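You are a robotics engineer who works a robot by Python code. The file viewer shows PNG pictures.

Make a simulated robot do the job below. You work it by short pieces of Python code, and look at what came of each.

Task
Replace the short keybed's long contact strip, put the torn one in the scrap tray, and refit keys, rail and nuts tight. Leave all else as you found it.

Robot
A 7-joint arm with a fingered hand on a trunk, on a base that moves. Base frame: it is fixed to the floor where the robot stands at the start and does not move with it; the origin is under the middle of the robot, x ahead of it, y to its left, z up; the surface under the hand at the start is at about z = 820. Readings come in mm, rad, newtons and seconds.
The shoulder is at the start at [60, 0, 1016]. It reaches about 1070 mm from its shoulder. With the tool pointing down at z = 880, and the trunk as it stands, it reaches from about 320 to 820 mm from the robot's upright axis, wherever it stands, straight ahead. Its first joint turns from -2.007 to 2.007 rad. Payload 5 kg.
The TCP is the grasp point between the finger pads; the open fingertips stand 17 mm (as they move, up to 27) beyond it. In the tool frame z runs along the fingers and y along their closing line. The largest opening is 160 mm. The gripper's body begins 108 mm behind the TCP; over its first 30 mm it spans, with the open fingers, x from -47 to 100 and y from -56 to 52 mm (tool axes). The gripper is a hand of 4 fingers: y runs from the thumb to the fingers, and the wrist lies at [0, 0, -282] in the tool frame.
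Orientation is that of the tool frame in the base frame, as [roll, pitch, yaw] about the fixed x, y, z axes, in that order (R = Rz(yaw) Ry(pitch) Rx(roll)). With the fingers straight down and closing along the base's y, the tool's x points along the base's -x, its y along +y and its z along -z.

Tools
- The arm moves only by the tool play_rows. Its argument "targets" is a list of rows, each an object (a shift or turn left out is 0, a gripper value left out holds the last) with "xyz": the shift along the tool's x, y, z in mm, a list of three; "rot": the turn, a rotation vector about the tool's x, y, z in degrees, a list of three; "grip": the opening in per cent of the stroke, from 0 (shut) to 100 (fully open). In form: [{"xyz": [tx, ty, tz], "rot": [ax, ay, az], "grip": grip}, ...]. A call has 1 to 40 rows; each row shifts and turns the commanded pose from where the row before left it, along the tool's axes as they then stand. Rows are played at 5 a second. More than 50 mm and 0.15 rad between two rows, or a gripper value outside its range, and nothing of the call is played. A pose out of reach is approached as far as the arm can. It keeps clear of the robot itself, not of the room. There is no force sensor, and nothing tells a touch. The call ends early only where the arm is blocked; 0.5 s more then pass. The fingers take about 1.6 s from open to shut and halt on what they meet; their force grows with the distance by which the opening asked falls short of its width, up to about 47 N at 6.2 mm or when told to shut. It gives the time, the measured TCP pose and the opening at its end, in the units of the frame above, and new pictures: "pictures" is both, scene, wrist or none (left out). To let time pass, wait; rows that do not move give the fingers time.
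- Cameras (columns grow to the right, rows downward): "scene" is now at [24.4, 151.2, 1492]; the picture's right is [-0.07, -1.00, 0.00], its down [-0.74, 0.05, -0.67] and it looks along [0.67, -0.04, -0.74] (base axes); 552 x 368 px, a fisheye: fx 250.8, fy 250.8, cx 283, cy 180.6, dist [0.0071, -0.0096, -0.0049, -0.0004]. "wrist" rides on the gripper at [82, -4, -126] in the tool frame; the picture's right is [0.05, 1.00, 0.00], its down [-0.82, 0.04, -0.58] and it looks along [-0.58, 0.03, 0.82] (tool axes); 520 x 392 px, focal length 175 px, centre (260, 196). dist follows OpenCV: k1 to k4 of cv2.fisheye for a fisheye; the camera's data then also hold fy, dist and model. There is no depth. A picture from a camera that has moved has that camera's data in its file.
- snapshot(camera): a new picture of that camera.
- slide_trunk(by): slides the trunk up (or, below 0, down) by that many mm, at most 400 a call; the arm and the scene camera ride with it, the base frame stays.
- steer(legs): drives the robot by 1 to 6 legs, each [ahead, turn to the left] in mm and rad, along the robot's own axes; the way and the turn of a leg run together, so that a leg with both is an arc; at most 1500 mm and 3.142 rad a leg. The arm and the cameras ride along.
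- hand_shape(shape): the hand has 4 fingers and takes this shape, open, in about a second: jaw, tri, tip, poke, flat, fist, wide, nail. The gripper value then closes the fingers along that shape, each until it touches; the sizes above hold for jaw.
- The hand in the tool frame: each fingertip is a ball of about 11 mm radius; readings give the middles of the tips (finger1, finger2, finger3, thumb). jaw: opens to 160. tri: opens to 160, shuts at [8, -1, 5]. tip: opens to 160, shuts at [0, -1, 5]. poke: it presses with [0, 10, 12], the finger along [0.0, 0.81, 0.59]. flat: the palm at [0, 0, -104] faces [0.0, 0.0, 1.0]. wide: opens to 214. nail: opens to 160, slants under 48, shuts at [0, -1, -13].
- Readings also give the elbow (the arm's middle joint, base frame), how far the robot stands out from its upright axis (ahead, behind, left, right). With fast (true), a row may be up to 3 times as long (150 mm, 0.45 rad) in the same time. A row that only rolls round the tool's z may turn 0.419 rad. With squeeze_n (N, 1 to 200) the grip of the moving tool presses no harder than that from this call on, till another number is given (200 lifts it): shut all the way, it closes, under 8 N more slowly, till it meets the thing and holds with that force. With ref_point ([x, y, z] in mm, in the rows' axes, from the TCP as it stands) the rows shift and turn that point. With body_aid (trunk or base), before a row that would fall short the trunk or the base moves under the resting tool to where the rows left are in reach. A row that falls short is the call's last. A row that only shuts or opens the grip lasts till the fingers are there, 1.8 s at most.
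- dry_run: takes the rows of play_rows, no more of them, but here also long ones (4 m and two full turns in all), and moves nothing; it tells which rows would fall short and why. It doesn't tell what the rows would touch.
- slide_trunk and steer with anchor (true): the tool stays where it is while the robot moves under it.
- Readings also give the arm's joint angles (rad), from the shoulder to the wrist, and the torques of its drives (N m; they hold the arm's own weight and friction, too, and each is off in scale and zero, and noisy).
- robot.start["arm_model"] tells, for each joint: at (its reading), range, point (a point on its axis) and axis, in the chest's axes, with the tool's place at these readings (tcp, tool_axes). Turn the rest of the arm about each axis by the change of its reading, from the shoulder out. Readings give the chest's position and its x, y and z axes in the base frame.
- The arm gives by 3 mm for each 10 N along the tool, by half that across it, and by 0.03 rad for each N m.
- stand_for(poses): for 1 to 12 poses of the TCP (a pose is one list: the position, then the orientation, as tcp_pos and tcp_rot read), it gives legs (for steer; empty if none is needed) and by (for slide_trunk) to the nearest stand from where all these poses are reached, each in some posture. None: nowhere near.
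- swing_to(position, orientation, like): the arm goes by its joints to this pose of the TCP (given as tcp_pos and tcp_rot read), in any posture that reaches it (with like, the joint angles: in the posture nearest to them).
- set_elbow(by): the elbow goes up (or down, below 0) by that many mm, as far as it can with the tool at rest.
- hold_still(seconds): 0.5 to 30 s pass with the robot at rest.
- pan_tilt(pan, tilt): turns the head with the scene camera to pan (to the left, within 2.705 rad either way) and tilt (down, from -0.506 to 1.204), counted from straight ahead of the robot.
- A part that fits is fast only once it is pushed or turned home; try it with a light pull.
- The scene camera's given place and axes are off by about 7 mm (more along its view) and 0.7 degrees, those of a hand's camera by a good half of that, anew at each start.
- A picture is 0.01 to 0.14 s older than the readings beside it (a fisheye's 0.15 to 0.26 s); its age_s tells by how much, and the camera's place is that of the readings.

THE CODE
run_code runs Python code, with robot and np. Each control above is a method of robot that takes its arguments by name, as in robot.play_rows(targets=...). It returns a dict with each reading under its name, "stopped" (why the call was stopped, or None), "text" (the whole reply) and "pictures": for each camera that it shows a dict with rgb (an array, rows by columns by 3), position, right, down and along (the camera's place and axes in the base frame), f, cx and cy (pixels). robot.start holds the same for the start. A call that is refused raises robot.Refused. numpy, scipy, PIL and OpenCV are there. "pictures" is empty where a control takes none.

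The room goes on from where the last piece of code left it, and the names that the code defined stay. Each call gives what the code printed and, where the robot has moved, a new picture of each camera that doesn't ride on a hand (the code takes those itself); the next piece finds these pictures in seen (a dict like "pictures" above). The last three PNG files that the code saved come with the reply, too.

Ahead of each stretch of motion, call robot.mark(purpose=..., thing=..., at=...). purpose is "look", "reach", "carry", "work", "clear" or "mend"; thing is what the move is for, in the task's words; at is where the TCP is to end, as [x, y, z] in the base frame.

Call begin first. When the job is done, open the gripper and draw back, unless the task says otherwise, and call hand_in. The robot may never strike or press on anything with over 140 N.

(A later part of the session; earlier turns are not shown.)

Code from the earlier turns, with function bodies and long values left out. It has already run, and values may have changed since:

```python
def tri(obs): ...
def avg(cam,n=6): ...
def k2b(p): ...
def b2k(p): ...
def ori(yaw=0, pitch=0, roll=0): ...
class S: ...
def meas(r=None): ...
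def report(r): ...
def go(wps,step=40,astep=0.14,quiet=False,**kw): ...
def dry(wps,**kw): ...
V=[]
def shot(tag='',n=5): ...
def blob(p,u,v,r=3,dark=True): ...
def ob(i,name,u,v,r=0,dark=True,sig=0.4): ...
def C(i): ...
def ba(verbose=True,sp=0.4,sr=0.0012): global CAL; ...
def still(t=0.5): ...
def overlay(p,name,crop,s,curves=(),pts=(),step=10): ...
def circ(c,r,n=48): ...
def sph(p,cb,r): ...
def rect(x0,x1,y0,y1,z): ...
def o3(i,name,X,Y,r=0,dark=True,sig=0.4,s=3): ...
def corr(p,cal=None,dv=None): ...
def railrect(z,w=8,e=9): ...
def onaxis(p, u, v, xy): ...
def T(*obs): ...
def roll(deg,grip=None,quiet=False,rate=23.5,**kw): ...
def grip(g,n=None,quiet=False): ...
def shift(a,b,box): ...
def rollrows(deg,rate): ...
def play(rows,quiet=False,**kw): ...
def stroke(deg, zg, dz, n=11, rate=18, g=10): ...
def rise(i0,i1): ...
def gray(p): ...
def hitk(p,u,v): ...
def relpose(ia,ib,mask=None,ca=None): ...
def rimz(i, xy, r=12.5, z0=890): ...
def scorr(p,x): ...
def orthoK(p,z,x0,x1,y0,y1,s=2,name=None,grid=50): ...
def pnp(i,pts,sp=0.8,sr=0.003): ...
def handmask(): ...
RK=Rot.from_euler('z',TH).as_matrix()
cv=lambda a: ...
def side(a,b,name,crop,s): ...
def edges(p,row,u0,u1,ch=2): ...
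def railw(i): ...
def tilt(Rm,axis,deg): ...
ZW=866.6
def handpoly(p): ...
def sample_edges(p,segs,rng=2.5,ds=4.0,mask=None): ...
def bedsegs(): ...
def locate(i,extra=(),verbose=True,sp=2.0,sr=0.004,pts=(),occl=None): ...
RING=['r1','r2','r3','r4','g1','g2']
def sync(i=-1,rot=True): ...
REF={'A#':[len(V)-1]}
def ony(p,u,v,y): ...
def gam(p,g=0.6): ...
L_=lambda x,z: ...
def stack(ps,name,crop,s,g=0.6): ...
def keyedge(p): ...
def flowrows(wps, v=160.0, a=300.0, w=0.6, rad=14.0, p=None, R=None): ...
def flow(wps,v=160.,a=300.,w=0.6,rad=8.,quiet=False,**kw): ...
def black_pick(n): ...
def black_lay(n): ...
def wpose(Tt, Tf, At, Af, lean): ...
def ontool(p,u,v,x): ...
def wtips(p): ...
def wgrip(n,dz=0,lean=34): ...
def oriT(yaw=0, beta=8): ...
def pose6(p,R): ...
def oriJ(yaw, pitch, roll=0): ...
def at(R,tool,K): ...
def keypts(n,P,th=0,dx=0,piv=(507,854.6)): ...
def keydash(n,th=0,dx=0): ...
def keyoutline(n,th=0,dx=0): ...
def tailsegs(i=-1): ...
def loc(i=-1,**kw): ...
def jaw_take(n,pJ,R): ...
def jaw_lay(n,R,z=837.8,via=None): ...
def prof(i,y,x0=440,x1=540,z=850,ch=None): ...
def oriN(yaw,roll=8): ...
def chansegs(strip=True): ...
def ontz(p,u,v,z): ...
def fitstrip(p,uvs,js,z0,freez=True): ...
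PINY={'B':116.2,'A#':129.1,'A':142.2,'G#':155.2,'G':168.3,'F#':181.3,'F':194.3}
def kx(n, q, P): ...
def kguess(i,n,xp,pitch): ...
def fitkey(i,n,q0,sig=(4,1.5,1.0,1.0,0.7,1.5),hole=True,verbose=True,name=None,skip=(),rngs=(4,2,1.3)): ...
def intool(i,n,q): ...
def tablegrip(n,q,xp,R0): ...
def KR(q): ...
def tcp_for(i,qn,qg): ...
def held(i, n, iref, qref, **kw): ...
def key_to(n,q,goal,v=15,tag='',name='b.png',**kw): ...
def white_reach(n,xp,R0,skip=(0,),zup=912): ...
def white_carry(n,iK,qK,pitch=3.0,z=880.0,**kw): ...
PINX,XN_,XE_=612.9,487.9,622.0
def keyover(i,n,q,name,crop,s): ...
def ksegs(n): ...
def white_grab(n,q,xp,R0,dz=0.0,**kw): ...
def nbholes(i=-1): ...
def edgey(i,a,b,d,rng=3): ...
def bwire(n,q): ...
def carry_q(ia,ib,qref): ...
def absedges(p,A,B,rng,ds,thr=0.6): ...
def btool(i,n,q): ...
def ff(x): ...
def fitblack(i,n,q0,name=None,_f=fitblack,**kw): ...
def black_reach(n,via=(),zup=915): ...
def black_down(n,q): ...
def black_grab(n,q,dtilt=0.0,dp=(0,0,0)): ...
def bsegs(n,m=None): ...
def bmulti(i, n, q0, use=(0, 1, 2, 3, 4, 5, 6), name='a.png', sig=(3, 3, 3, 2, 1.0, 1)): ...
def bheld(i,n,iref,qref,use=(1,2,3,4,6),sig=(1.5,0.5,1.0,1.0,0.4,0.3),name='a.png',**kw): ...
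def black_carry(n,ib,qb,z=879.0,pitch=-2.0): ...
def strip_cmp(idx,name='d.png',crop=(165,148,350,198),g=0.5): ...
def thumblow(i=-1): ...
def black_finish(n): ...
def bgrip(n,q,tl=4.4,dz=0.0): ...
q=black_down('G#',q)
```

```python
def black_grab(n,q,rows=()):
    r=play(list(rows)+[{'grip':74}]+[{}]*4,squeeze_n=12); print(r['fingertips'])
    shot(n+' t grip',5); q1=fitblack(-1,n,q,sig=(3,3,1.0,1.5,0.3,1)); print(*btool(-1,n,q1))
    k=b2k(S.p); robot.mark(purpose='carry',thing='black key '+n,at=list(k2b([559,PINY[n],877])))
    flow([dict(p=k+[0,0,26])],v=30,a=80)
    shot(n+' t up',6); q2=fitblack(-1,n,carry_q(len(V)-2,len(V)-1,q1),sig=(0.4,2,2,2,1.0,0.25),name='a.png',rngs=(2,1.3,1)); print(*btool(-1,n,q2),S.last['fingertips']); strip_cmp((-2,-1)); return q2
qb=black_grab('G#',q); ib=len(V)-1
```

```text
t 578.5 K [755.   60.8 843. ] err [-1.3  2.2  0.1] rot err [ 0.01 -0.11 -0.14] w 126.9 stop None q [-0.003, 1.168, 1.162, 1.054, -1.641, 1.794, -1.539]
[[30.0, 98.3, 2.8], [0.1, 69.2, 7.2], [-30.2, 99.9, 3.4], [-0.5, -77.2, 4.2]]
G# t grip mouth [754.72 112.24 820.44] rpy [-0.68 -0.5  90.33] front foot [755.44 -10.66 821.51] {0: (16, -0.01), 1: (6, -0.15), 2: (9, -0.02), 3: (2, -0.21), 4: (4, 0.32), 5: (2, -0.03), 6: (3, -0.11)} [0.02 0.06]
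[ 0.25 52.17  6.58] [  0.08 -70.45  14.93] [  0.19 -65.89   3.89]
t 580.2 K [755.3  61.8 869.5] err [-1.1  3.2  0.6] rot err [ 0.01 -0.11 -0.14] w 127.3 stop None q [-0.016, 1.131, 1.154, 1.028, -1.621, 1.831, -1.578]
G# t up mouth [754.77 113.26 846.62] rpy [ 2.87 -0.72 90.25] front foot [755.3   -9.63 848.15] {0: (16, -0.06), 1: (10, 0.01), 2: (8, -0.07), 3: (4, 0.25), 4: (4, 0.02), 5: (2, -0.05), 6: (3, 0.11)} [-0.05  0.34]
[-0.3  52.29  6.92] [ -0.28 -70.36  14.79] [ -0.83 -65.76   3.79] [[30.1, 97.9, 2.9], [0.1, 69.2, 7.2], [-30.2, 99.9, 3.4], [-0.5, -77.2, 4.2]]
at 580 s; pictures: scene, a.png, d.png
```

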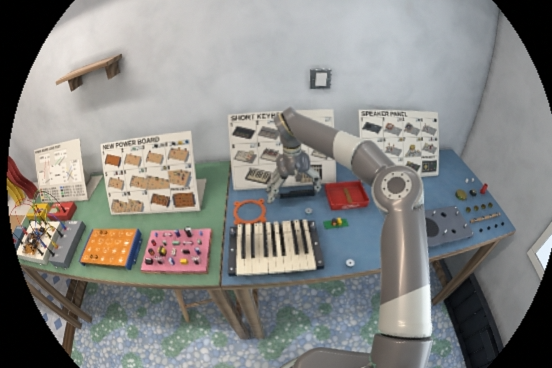

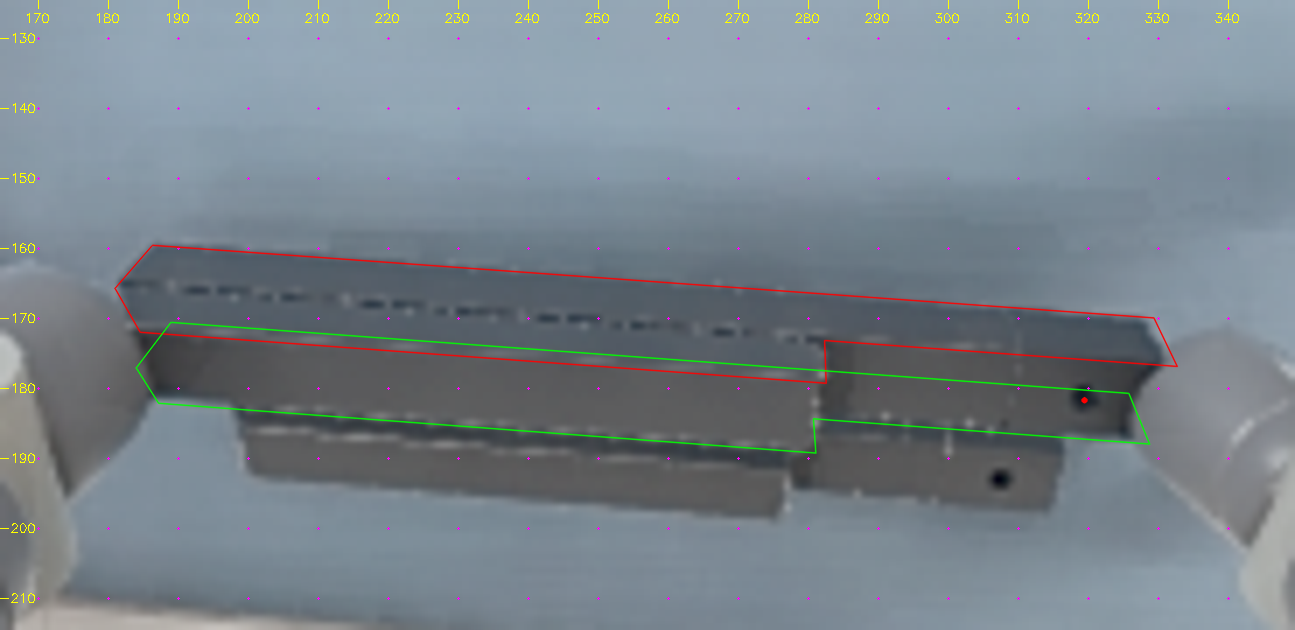

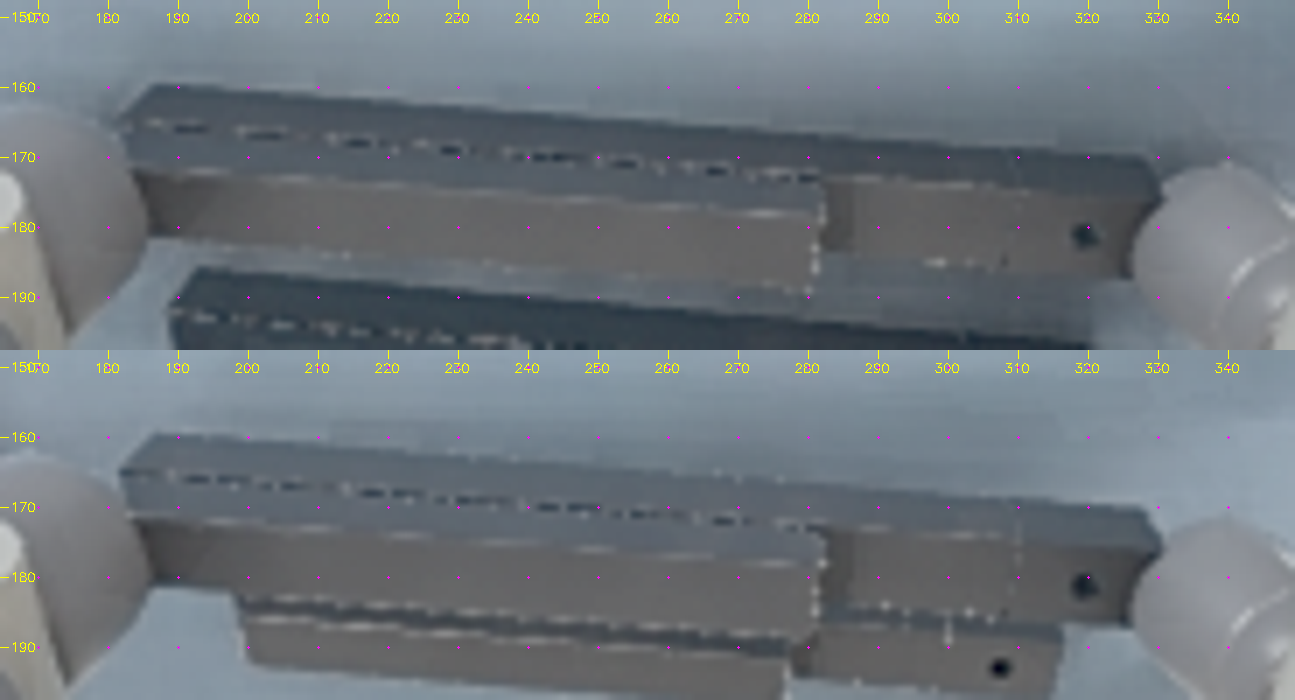

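```python
ib=len(V)-2; qb=np.array([754.72,112.24,820.44,-0.4,-0.5,90.33])
q,q0=black_carry('G#',ib,qb,z=878.5,pitch=-0.8); strip_cmp((ib+1,-1)); print(S.last['fingertips'])
```

```text
[561.9 154.7 901.3]
t 588.3 K [562.3 153.3 901.8] err [ 0.3 -1.4  0.5] rot err [ 0.23 -0.01  0.37] w 127.3 stop None q [0.229, 1.0, 1.459, 1.676, -1.475, 1.754, 0.466]
G# hover 188 4 res 0.17 tcp [562.08 152.1  901.5 ] d [-0.18 -1.25 -0.3 ] [0.07 0.03 0.1 ]
G# hover mouth [613.44 153.33 878.78] rpy [ 2.46 -0.27  0.42] front foot [490.54 152.43 879.35] {1: (10, -0.02), 2: (9, -0.06), 3: (4, 0.03), 4: (4, -0.08), 6: (2, 0.26)} [-0.09  0.09]
   rigid [613.36 152.81 878.66   0.3   -0.82   0.47] front [490.48 151.8  880.41] hole px [319.46 181.22] [319.56 181.24]
[[30.1, 97.9, 2.9], [0.1, 69.2, 7.2], [-30.2, 99.9, 3.4], [-0.5, -77.2, 4.2]]
at 588 s; pictures: scene, a.png, d.png
```

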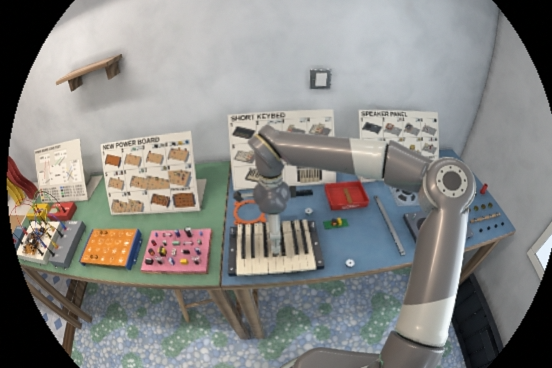

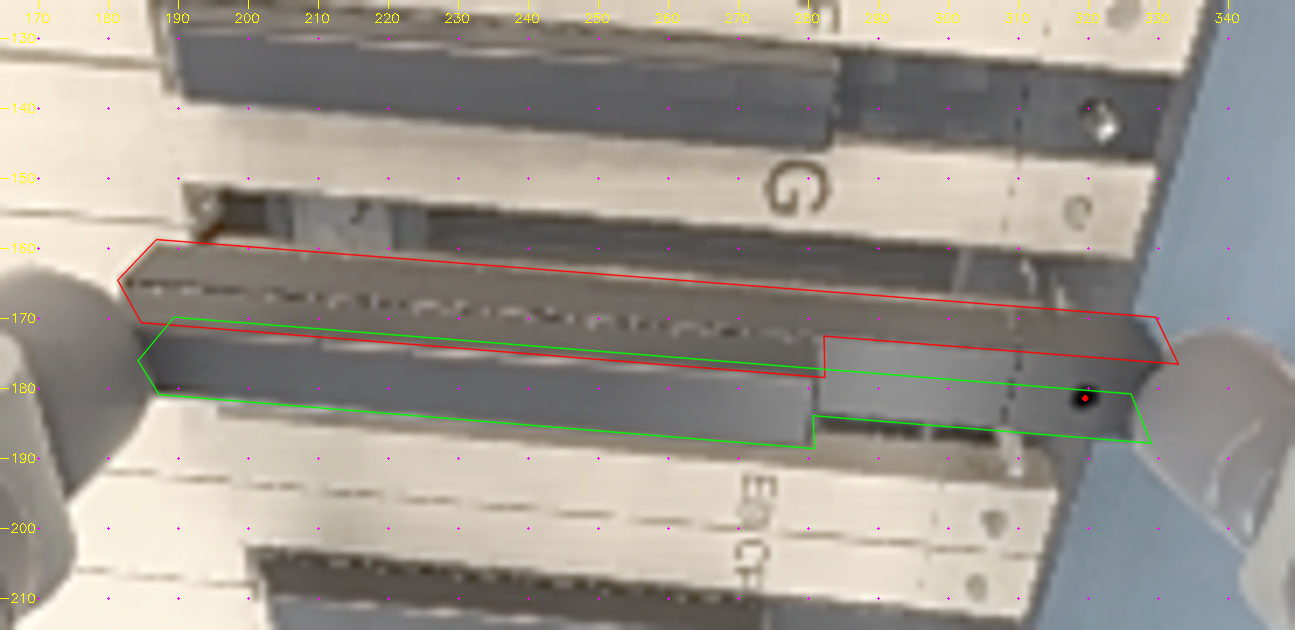

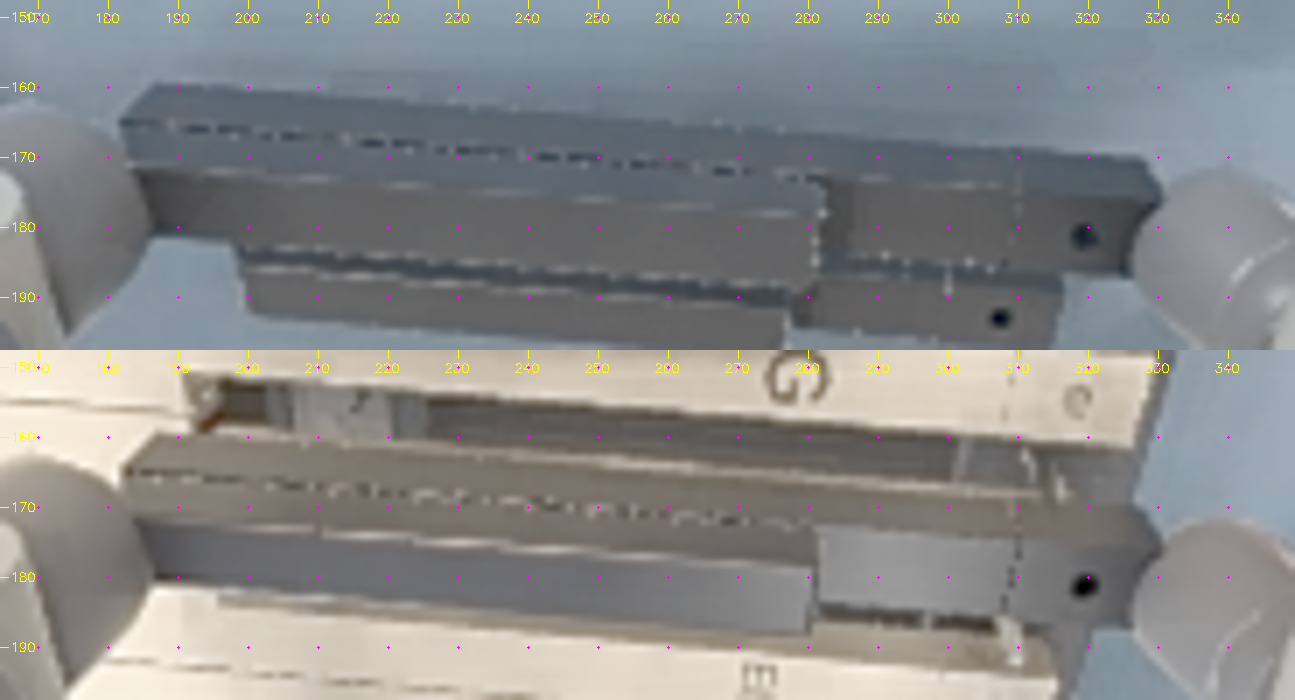

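```python
def black_to(n,qn,goal,tag,v=15):
    sync(-1,rot=True); pt,Rt=tcp_for(-1,qn,goal)
    flow([dict(p=pt,R=Rt)],v=v,a=50,w=0.15)
    shot(n+' '+tag,6); locate(-1,pts=RING); return bheld(-1,n,ib,qb)
robot.mark(purpose='work',thing='black key G#',at=list(k2b([562,155,879])))
q,q0=black_to('G#',q0,[613.3,154.9,875.2,q0[3],q0[4],0.05],'tip')
```

```text
t 589.1 K [561.9 155.8 898.6] err [-0.1  1.3  0.6] rot err [-0.18  0.08 -0.25] w 127.3 stop None q [0.222, 1.005, 1.454, 1.679, -1.475, 1.747, 0.483]
G# tip 186 4 res 0.18 tcp [561.72 155.22 897.99] d [-0.16 -0.61 -0.61] [ 0.17 -0.13  0.17]
G# tip mouth [612.46 155.52 876.66] rpy [-2.43 -1.4   0.18] front foot [489.6  155.14 879.66] {1: (6, -0.38), 2: (9, 0.19), 3: (4, -0.11), 4: (4, -0.01), 6: (2, -0.01)} [-0.    0.25]
   rigid [613.03 155.48 875.19   0.28  -0.77  -0.02] front [490.14 155.53 876.85] hole px [319.46 181.22] [319.47 181.27]
at 589 s; pictures: scene, a.png
```

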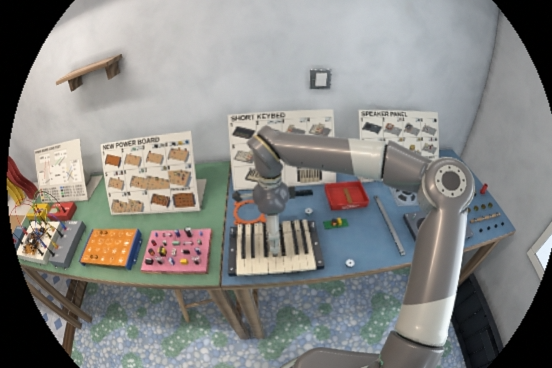

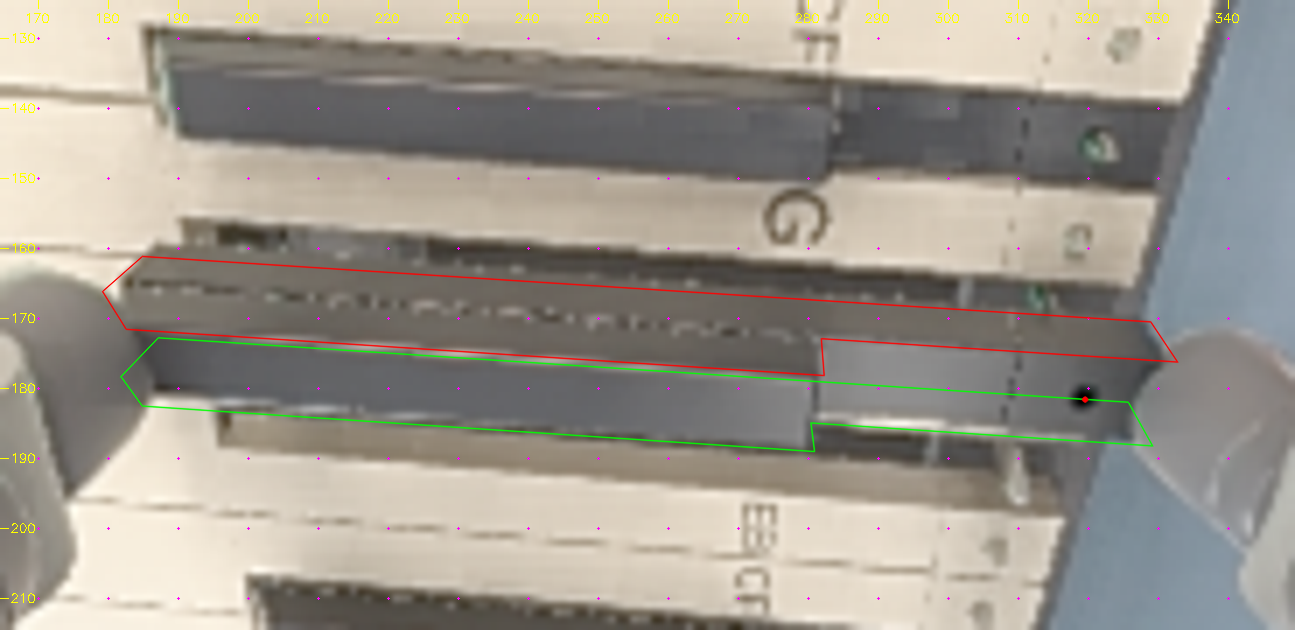

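```python
q,q0=black_to('G#',q0,[613.1,155.15,862.5,q0[3],q0[4],q0[5]],'in',v=12); strip_cmp((-2,-1)); print(thumblow(),S.last['fingertips'])
```

```text
t 590.8 K [562.1 155.3 887.8] err [0.3 0.4 2.5] rot err [-0.05  0.07 -0.17] w 127.3 stop None q [0.222, 1.016, 1.443, 1.693, -1.478, 1.723, 0.501]
G# in 179 4 res 0.13 tcp [561.55 153.92 886.6 ] d [-0.57 -1.39 -1.2 ] [ 0.13 -0.12  0.16]
G# in mouth [612.   154.6  865.66] rpy [ 0.36 -0.92  0.12] front foot [489.12 154.33 867.64] {1: (10, -0.14), 2: (10, -0.0), 3: (1, 0.66), 4: (3, 0.25), 6: (3, 0.26)} [-0.03  0.01]
   rigid [612.87 154.2  863.84   0.36  -0.72  -0.04] front [489.98 154.28 865.39] hole px [319.46 181.22] [319.07 181.89]
876.6129555527413 [[30.1, 97.9, 2.9], [0.1, 69.2, 7.2], [-30.2, 99.9, 3.4], [-0.5, -77.2, 4.2]]
at 591 s; pictures: scene, a.png, d.png
```

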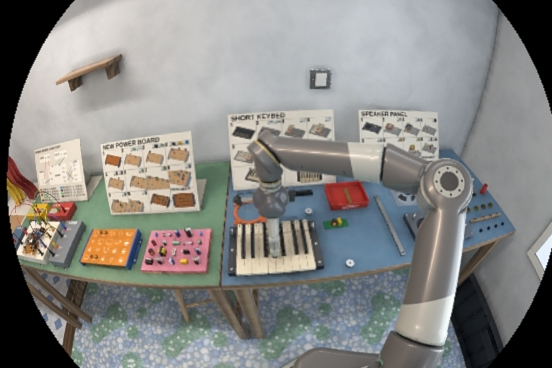

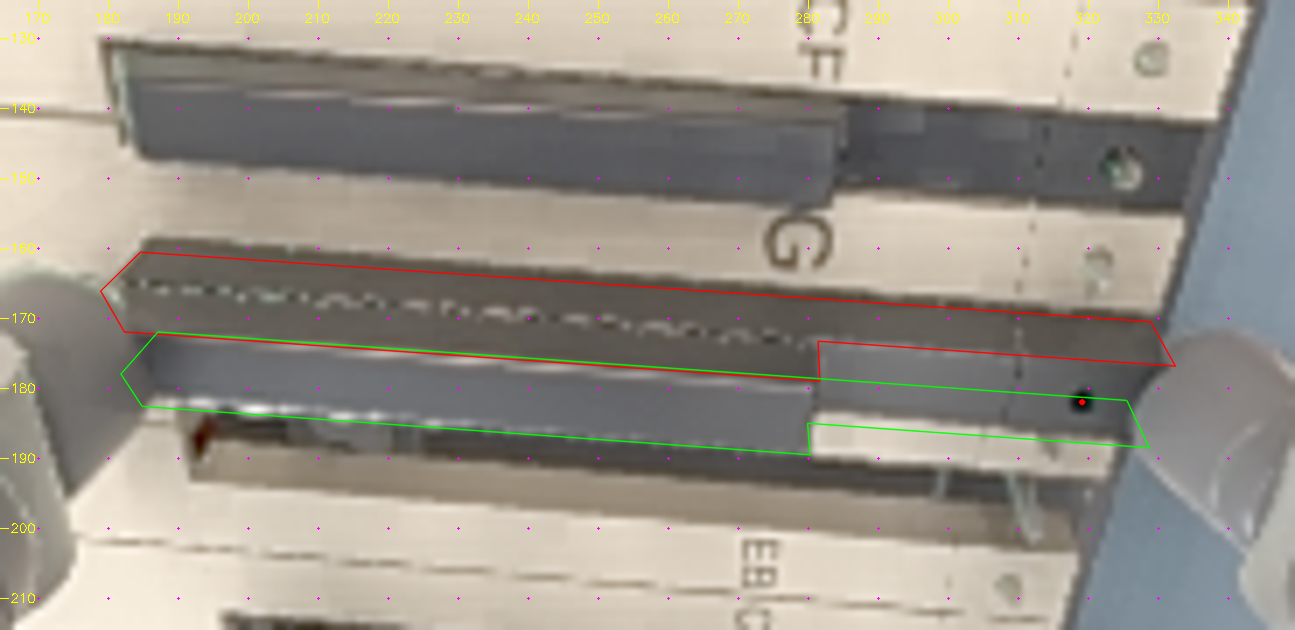

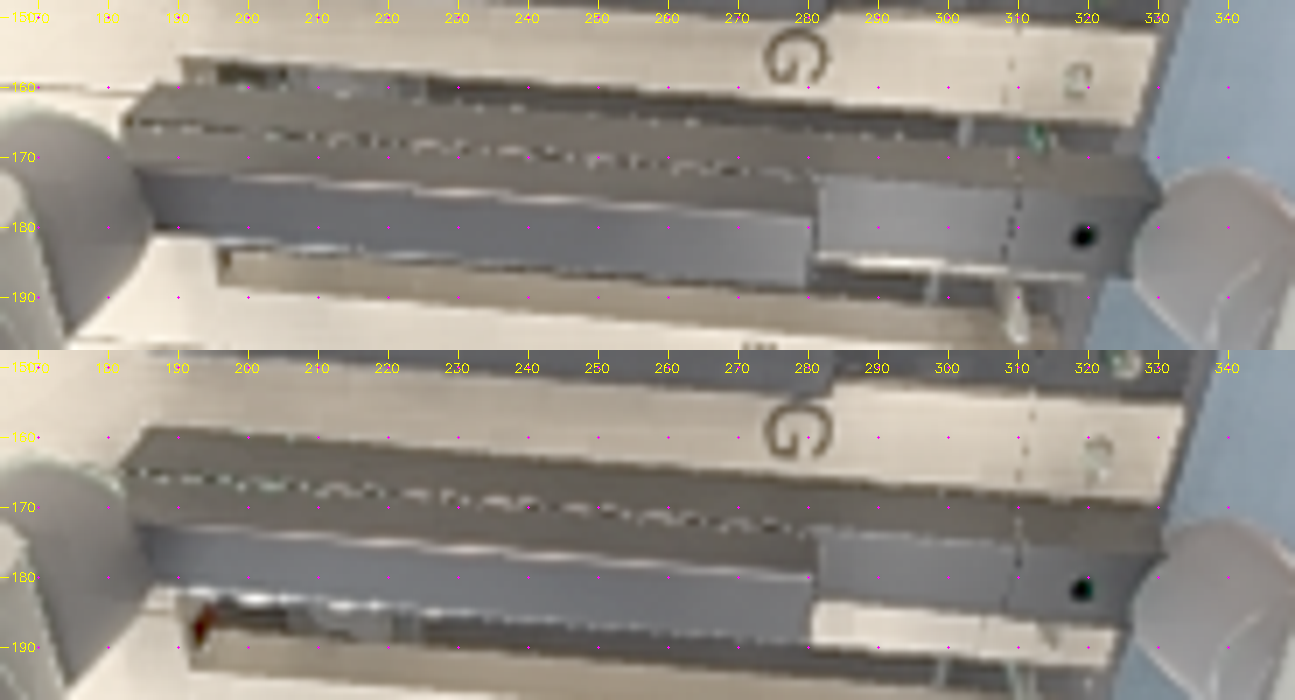

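```python
k=b2k(S.p)
go([dict(p=k+[0.2,1.1,0.3]),dict(p=k+[0.2,1.1,-3.0],step=1.2)])
shot('G# in2',6); locate(-1,pts=RING); q,q0=bheld(-1,'G#',ib,qb); strip_cmp((-3,-2,-1)); print(thumblow(),S.last['fingertips'])
```

```text
t 591.8 K [561.2 156.4 888.2] err [-0.8  0.4  5.9] rot err [-0.05 -0.04 -0.23] w 126.9 stop None q [0.22, 1.03, 1.45, 1.689, -1.496, 1.735, 0.506]
G# in2 179 4 res 0.13 tcp [561.82 154.69 886.16] d [ 0.59 -1.69 -2.04] [0.12 0.08 0.  ]
G# in2 mouth [613.17 155.12 864.25] rpy [ 5.19  0.23 -0.38] front foot [490.28 155.94 863.76] {1: (6, -0.06), 2: (10, -0.05), 3: (4, 0.26), 4: (3, 0.07), 6: (2, 0.51)} [-0.1  -0.13]
   rigid [613.11 154.78 863.33   0.35  -0.81  -0.25] front [490.23 155.32 865.06] hole px [319.46 181.22] [319.39 182.59]
876.6908367506568 [[30.1, 97.9, 2.9], [0.0, 68.2, 5.8], [-30.2, 99.9, 3.4], [0.2, -78.3, 3.9]]
at 592 s; pictures: scene, a.png, d.png
```

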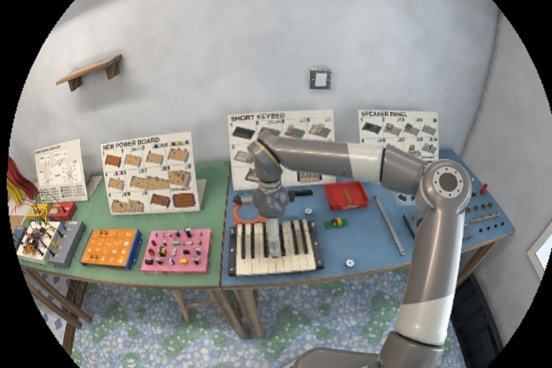

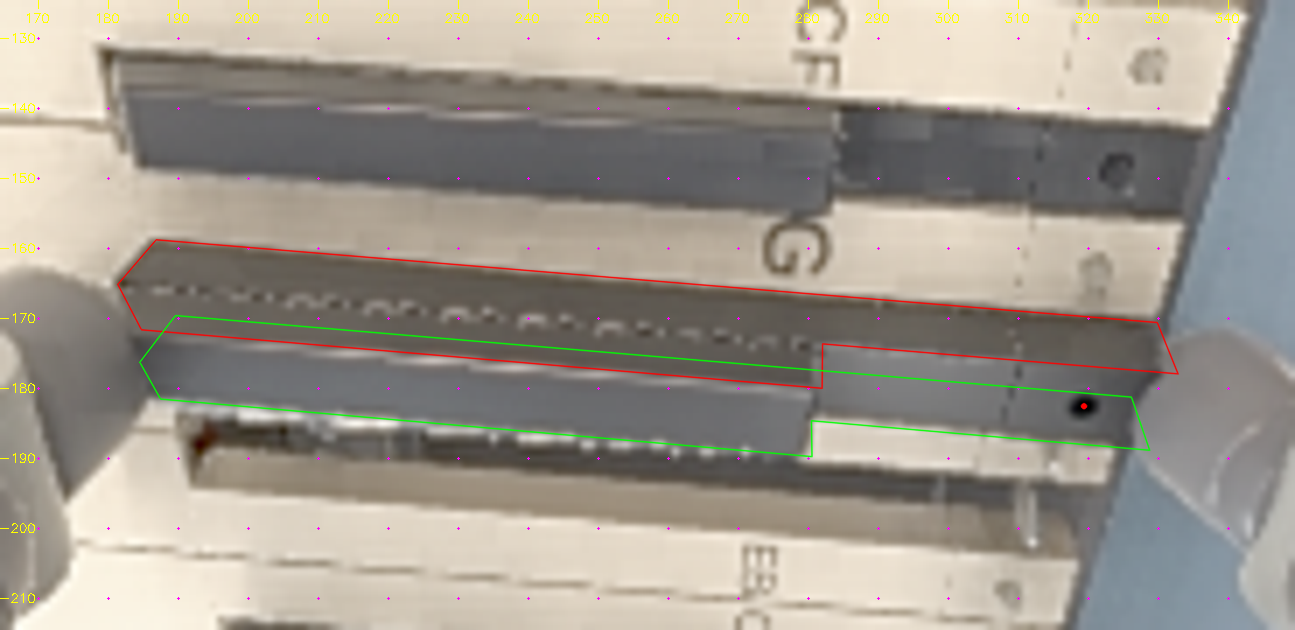

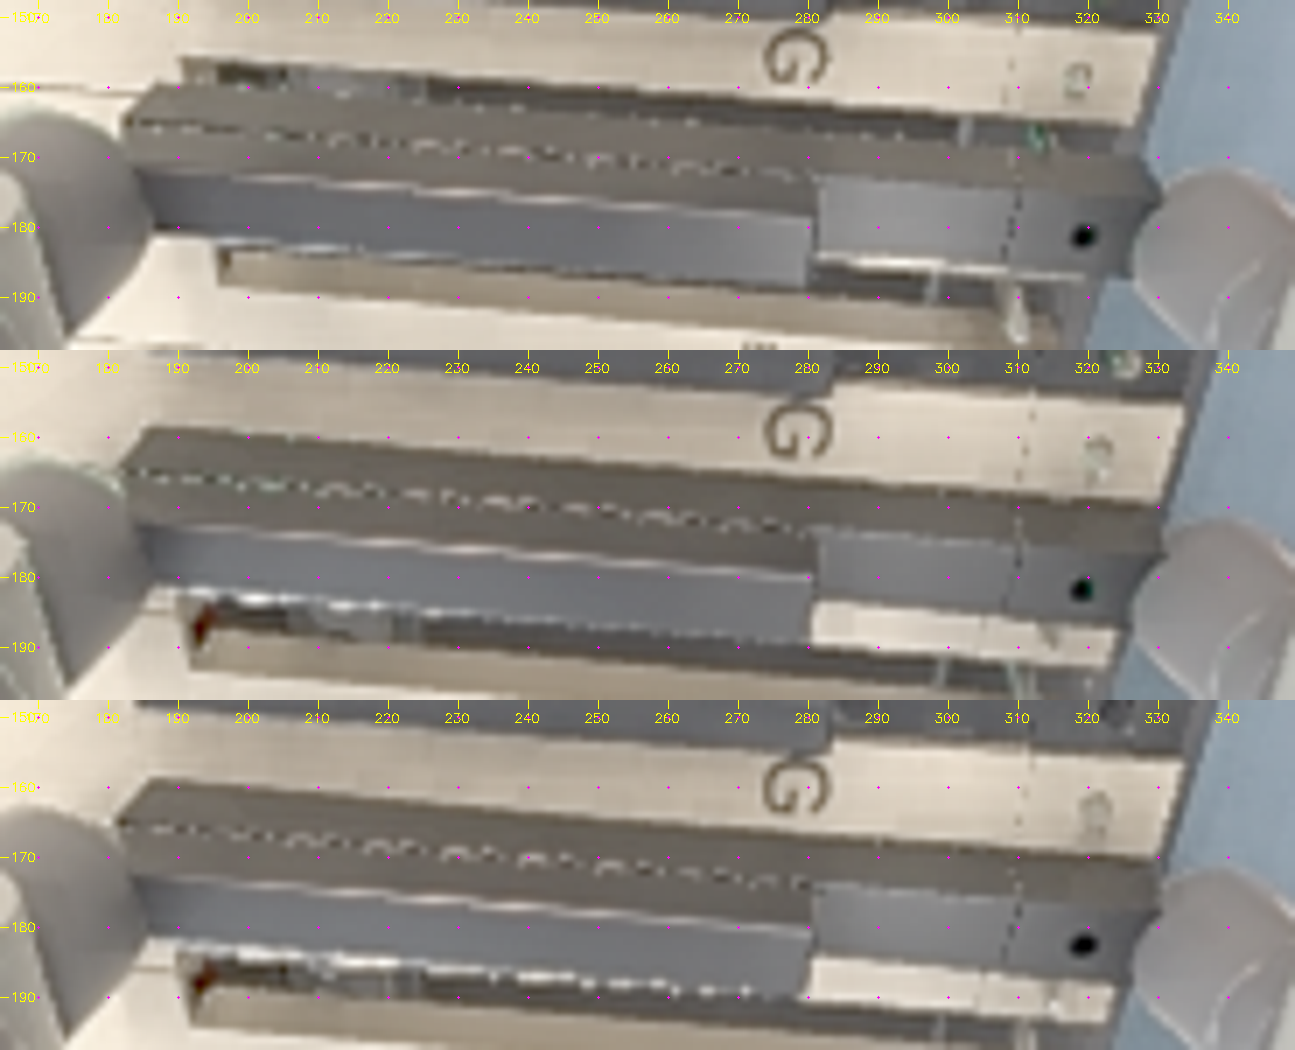

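```python
tags={V[i]['tag']:i for i in range(len(V))}
def ey(i,y,d,x0=495,x1=618):
    r=edgey(i,[x0,y,ZW],[x1,y,ZW],d,2.0); r=np.array(r); c=np.polyfit(r[:,0],r[:,1],1); return np.polyval(c,[495,613]).round(2),len(r)
for t in ('F# hover','F# fitted','G# hover','G# tip','F# open'):
    i=tags[t]; out=[t]
    for nm,y,d in (('G-',162.2,[0,1,0]),('A+',148.3,[0,-1,0]),('A-',136,[0,1,0]),('B+',122.5,[0,-1,0]),('F-',188,[0,1,0])):
        try: out+=[nm,ey(i,y,d)]
        except Exception as e: out+=[nm,None]
    print(*out)
for t in ('B fitted','A fitted','F fitted'):
    i=tags[t]; out=[t]
    for nm,y,d in (('G-',162.2,[0,1,0]),('G+',174.5,[0,-1,0]),('A+',148.3,[0,-1,0]),('A-',136,[0,1,0]),('B+',122.5,[0,-1,0])):
        try: out+=[nm,ey(i,y,d,495,545)]
        except Exception as e: out+=[nm,None]
    print(*out)
```

```text
F# hover G- (array([162.85, 163.54]), 17) A+ (array([148.38, 149.21]), 30) A- (array([135.62, 136.42]), 30) B+ (array([122.36, 122.91]), 30) F- (array([187.69, 187.41]), 30)
F# fitted G- (array([161.25, 162.19]), 30) A+ (array([148.36, 149.18]), 30) A- (array([135.68, 136.37]), 30) B+ (array([122.47, 122.79]), 30) F- (array([187.78, 187.46]), 30)
G# hover G- (array([161.43, 162.24]), 30) A+ (array([146.49, 146.2 ]), 10) A- (array([136.32, 137.66]), 18) B+ (array([122.22, 122.69]), 30) F- (array([187.91, 187.43]), 30)
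code214:3: RankWarning: Polyfit may be poorly conditioned
  r=edgey(i,[x0,y,ZW],[x1,y,ZW],d,2.0); r=np.array(r); c=np.polyfit(r[:,0],r[:,1],1); return np.polyval(c,[495,613]).round(2),len(r)
G# tip G- (array([161.47, 162.22]), 30) A+ (array([137.31, 152.12]), 1) A- (array([136.63, 136.01]), 9) B+ (array([122.37, 122.61]), 30) F- (array([187.92, 187.48]), 30)
F# open G- (array([161.64, 161.59]), 30) A+ (array([148.84, 147.97]), 30) A- (array([136.06, 135.23]), 30) B+ (array([122.58, 123.11]), 30) F- (array([187.78, 187.67]), 30)
B fitted G- (array([161.88, 161.36]), 12) G+ (array([174.24, 174.  ]), 12) A+ (array([148.61, 148.32]), 12) A- (array([136.19, 135.68]), 12) B+ (array([121.85, 122.13]), 12)
A fitted G- (array([162.13, 161.74]), 12) G+ (array([174.52, 174.06]), 12) A+ (array([148.87, 149.06]), 12) A- (array([136.03, 135.95]), 12) B+ None
F fitted G- (array([161.49, 162.59]), 12) G+ (array([174.92, 176.  ]), 12) A+ (array([148.76, 147.96]), 4) A- (array([136.  , 135.81]), 8) B+ (array([124.06, 123.86]), 6)
at 592 s; pictures: none, as the robot has not moved
```

```python
robot.mark(purpose='mend',thing='black key G#',at=list(k2b([562,154.3,890])))
k=b2k(S.p)
go([dict(p=k+[0,0,4.2],step=2.2),dict(p=k+[0,-0.9,7.6],R=tilt(S.R,[0,0,1],0.6),step=1.8)])
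shot('G# back',6); locate(-1,pts=RING); q,q0=bheld(-1,'G#',ib,qb,use=(0,1,2,3,4,6),sig=(1.5,0.7,1.0,4.0,0.4,0.3)); strip_cmp((-4,-2,-1)); print(thumblow(),S.last['fingertips'])
```

```text
t 592.9 K [561.9 154.4 890.8] err [-0.1 -0.7  0.9] rot err [-0.11  0.13 -0.26] w 126.9 stop None q [0.222, 1.021, 1.452, 1.688, -1.491, 1.74, 0.489]
G# back 180 4 res 0.11 tcp [561.8  154.28 889.71] d [-0.1  -0.15 -1.09] [ 0.08 -0.03  0.02]
G# back mouth [612.47 156.15 867.36] rpy [ 4.66 -0.99  0.53] front foot [489.59 155.   869.48] {0: (4, 0.21), 1: (10, 0.01), 2: (8, 0.17), 3: (4, 0.04), 4: (4, -0.03), 6: (3, 0.15)} [-0.05 -0.17]
   rigid [613.07 154.85 866.82   0.26  -0.87   0.33] front [490.18 154.14 868.68] hole px [319.46 181.22] [319.08 181.36]
879.7982657841218 [[30.1, 97.9, 2.9], [0.5, 68.4, 7.2], [-30.2, 99.9, 3.4], [-0.5, -76.9, 4.3]]
at 593 s; pictures: scene, a.png, d.png
```

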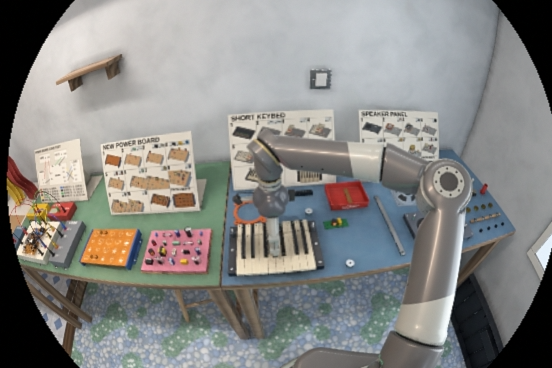

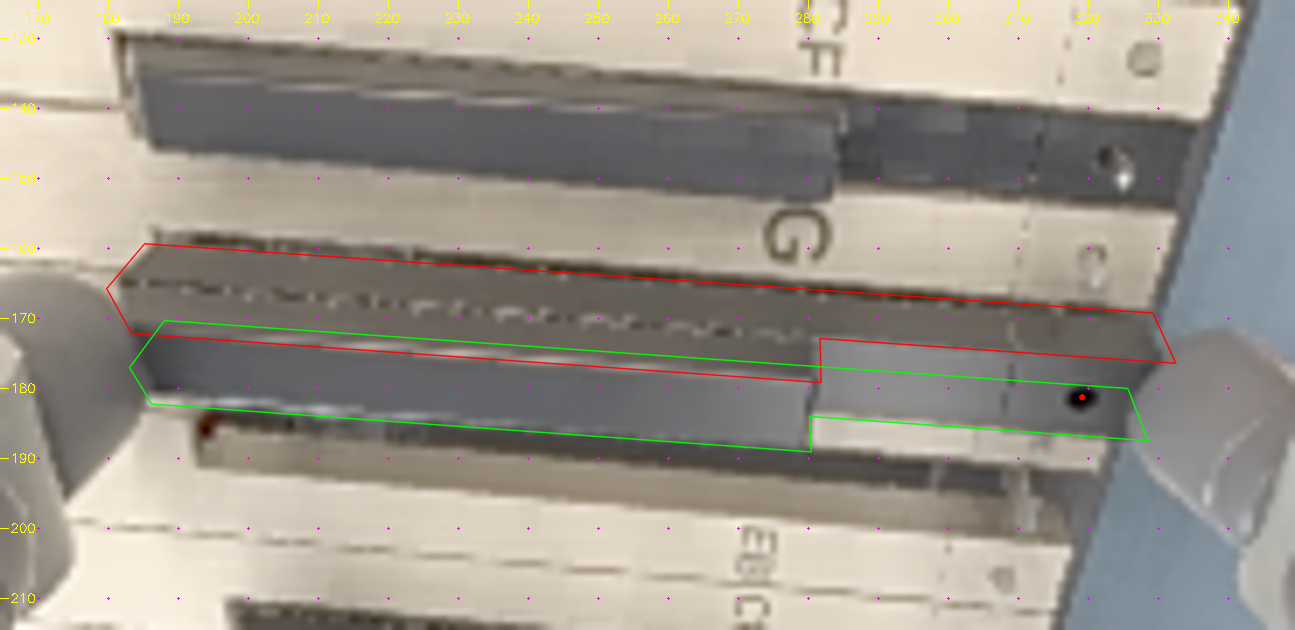

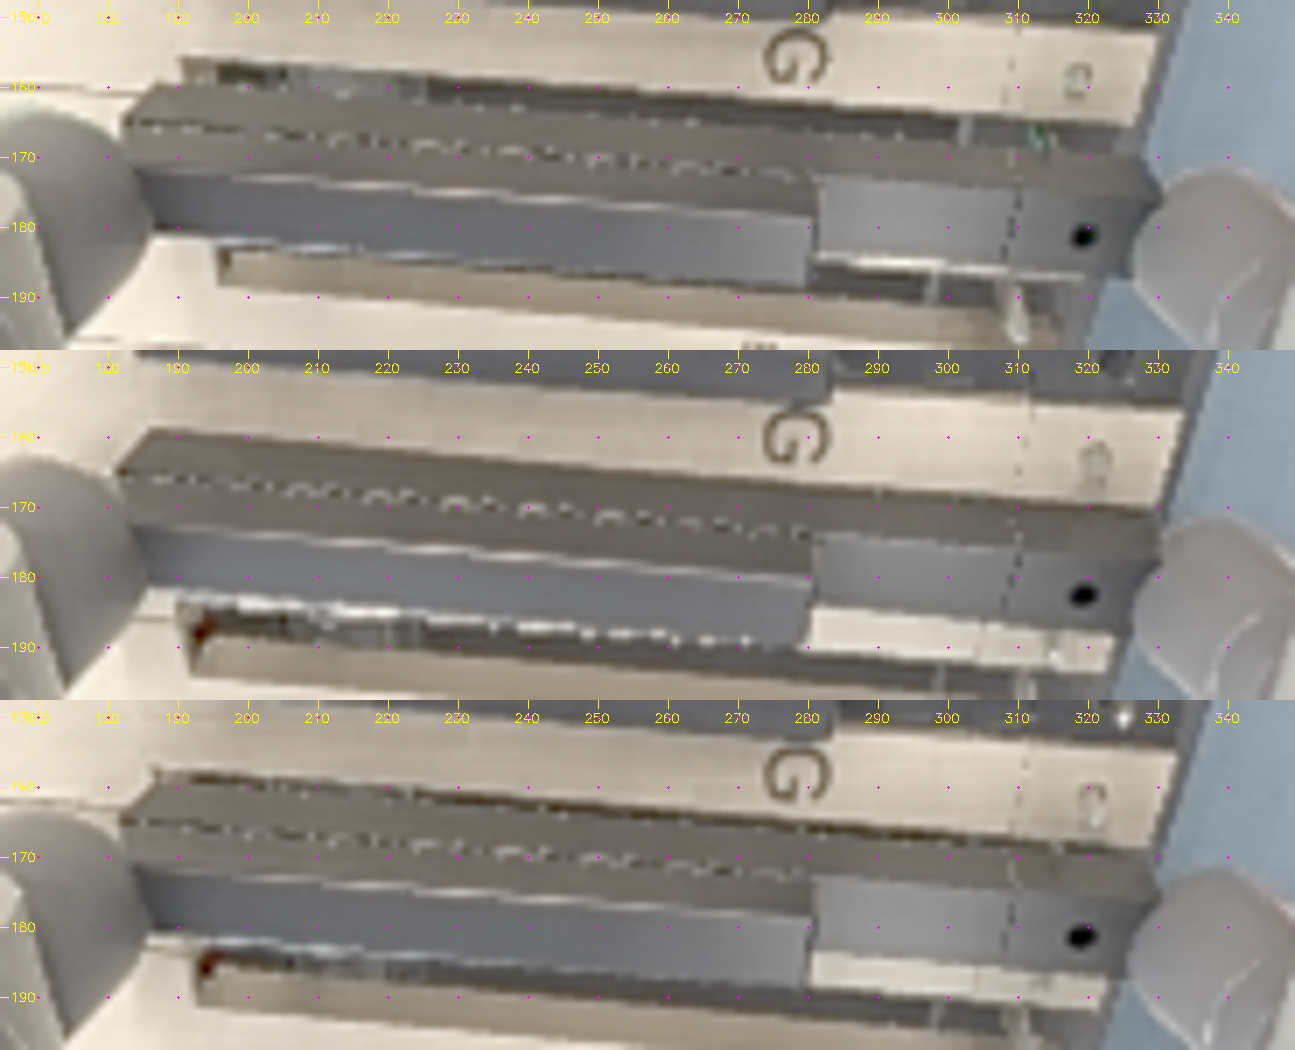

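```python
robot.mark(purpose='work',thing='black key G#',at=list(k2b([562,154.3,878])))
k=b2k(S.p)
go([dict(p=k+[0.15,0.15,-5.5],step=1.2)])
shot('G# in3',6); locate(-1,pts=RING); q,q0=bheld(-1,'G#',ib,qb,use=(1,2,3,4,6),sig=(1.5,0.7,1.0,4.0,0.4,0.3),name=None); strip_cmp((-2,-1)); print(thumblow(),S.last['fingertips'])
```

```text
t 594.0 K [562.  155.5 886.8] err [-0.2  0.2  2.4] rot err [-0.17  0.13 -0.37] w 126.9 stop None q [0.22, 1.026, 1.447, 1.689, -1.492, 1.731, 0.496]
G# in3 179 4 res 0.12 tcp [562.25 154.66 885.7 ] d [ 0.28 -0.81 -1.1 ] [ 0.17 -0.07  0.11]
G# in3 mouth [613.05 155.27 862.76] rpy [ 2.   -0.49  0.01] front foot [490.15 155.25 863.8 ] {1: (10, -0.01), 2: (9, 0.04), 3: (4, 0.16), 4: (3, -0.18), 6: (3, 0.04)} [-0.01 -0.05]
   rigid [613.52 155.23 862.84   0.28  -0.83   0.31] front [490.64 154.56 864.63] hole px [319.46 181.22] [318.75 181.58]
875.7385832232233 [[30.1, 97.9, 2.9], [0.5, 68.4, 7.2], [-30.2, 99.9, 3.4], [-0.5, -76.9, 4.3]]
at 594 s; pictures: scene, d.png
```

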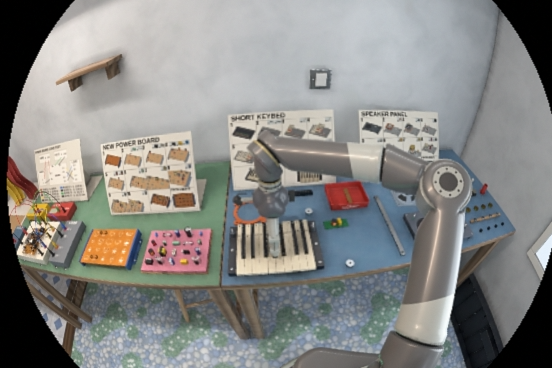

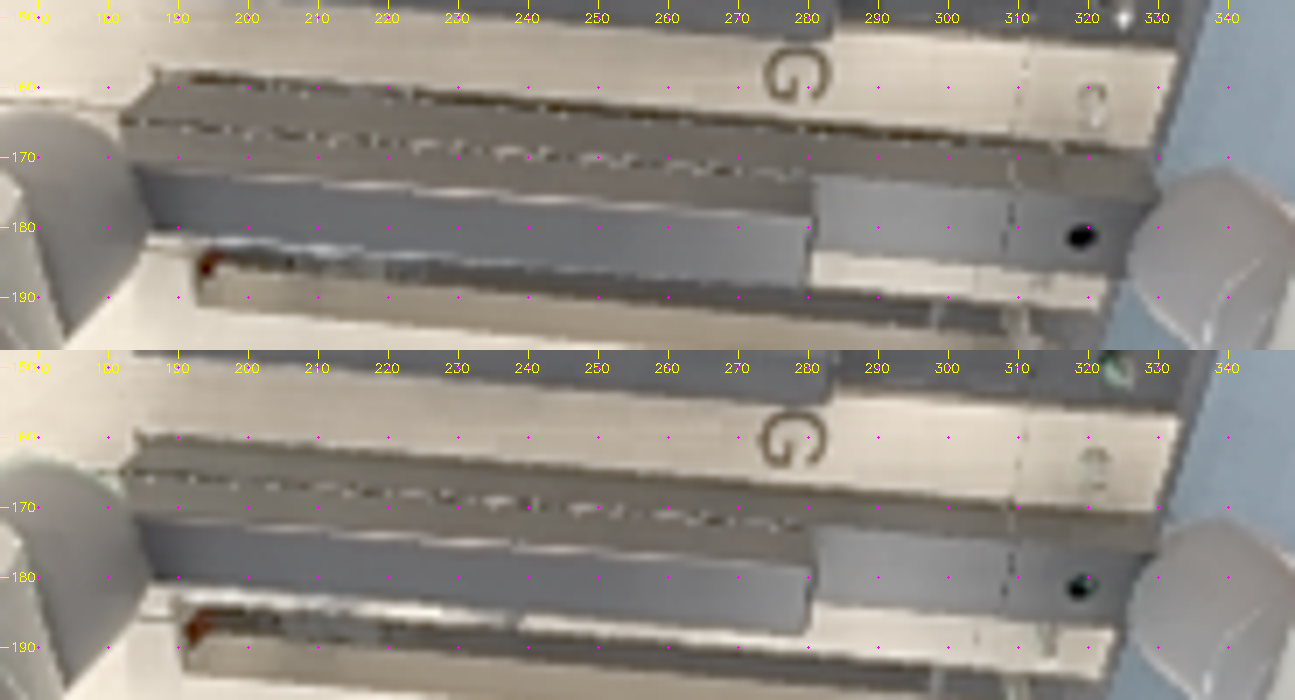

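```python
def black_finish(n,d=None,dx=0.0,dy=0.0):
    d=thumblow()-867.6 if d is None else d; k=b2k(S.p)
    flow([dict(p=k+[dx,dy,-d])],v=12,a=50)
    robot.mark(purpose='clear',thing='black key '+n,at=list(k2b([k[0],k[1],915])))
    grip(88,quiet=True); play([{}],quiet=True)
    shot(n+' fitted',6); locate(-1,pts=RING)
    q=fitblack(-1,n,np.array([PINX,PINY[n],854.6,0,0,0]),use=(1,2,3,6,7),hole=False,sig=(3,2,0.3,1,0.2,1))
    strip_cmp((REF[n][0],-1),crop=(165,125,350,205))
black_finish('G#',6.0,dx=-0.4)
```

```text
t 595.1 K [563.7 156.  878.8] err [1.9 0.8 0.4] rot err [-0.17  0.13 -0.37] w 128.0 stop None q [0.218, 1.033, 1.44, 1.696, -1.494, 1.719, 0.504]
G# fitted 179 4 res 0.13 tcp [561.89 154.75 879.42] d [-1.7  -1.41  0.52] [ 0.14 -0.05 -0.01]
G# fitted mouth [613.84 155.12 854.55] rpy [0.49 0.04 0.06] front foot [490.94 154.99 854.47] {1: (10, 0.09), 2: (10, -0.08), 3: (4, -0.06), 7: (3, -0.01)}
at 597 s; pictures: scene, d.png
```

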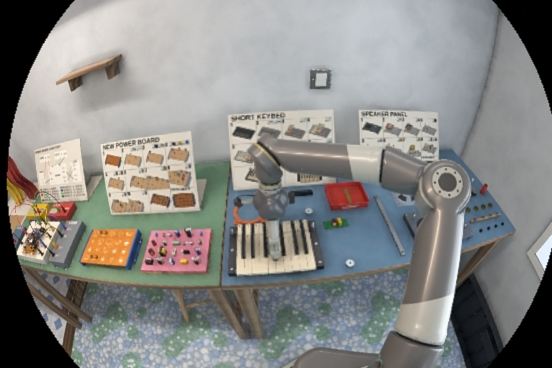

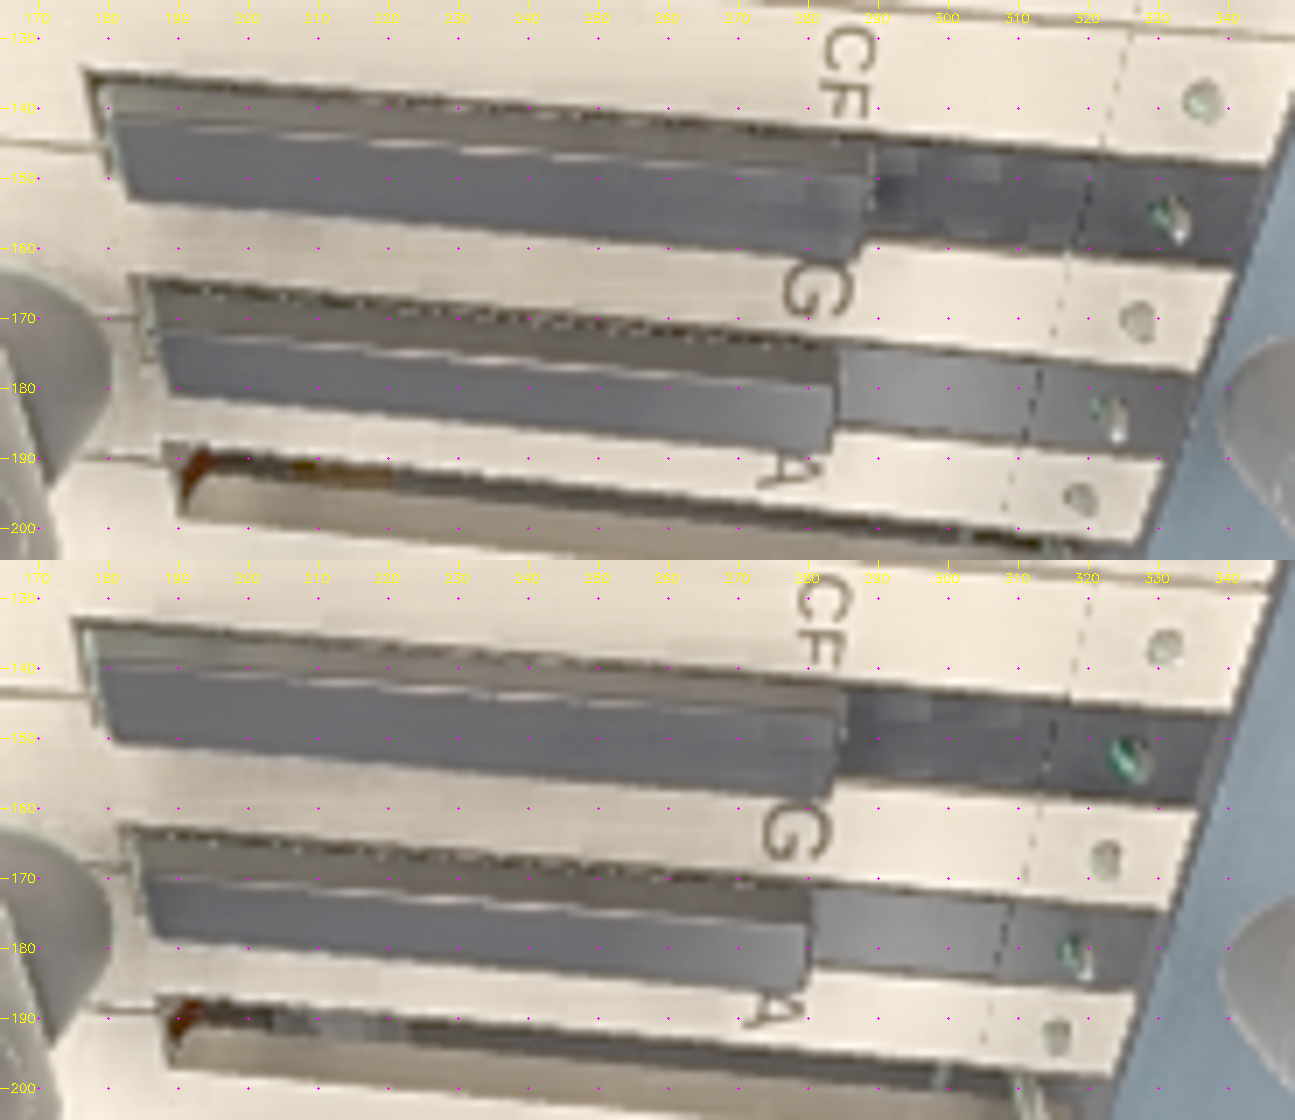

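```python
print('A-',ey(-1,136,[0,1,0]),'B+',ey(-1,122.5,[0,-1,0]))
S.p,S.R=meas()
q=black_reach('A#')
```

```text
A- (array([135.76, 136.37]), 30) B+ (array([122.33, 122.65]), 30)
[786.5  57.3 844.9]
t 602.3 K [784.6  57.2 862.3] err [-1.9 -0.1 -0.6] rot err [0.01 0.   0.09] w 142.5 stop None q [-0.103, 1.185, 1.103, 0.836, -1.646, 1.88, -1.693]
A# t pre mouth [785.97 113.52 819.6 ] rpy [-0.44 -0.42 90.03] front foot [786.05  -9.38 820.5 ] {0: (16, -0.02), 1: (10, -0.15), 2: (10, 0.11), 3: (2, 0.22), 4: (4, 0.29), 5: (2, 0.0), 6: (3, -0.16), 7: (3, 0.78)} [-0.14 -0.04]
at 602 s; pictures: scene, a.png
```

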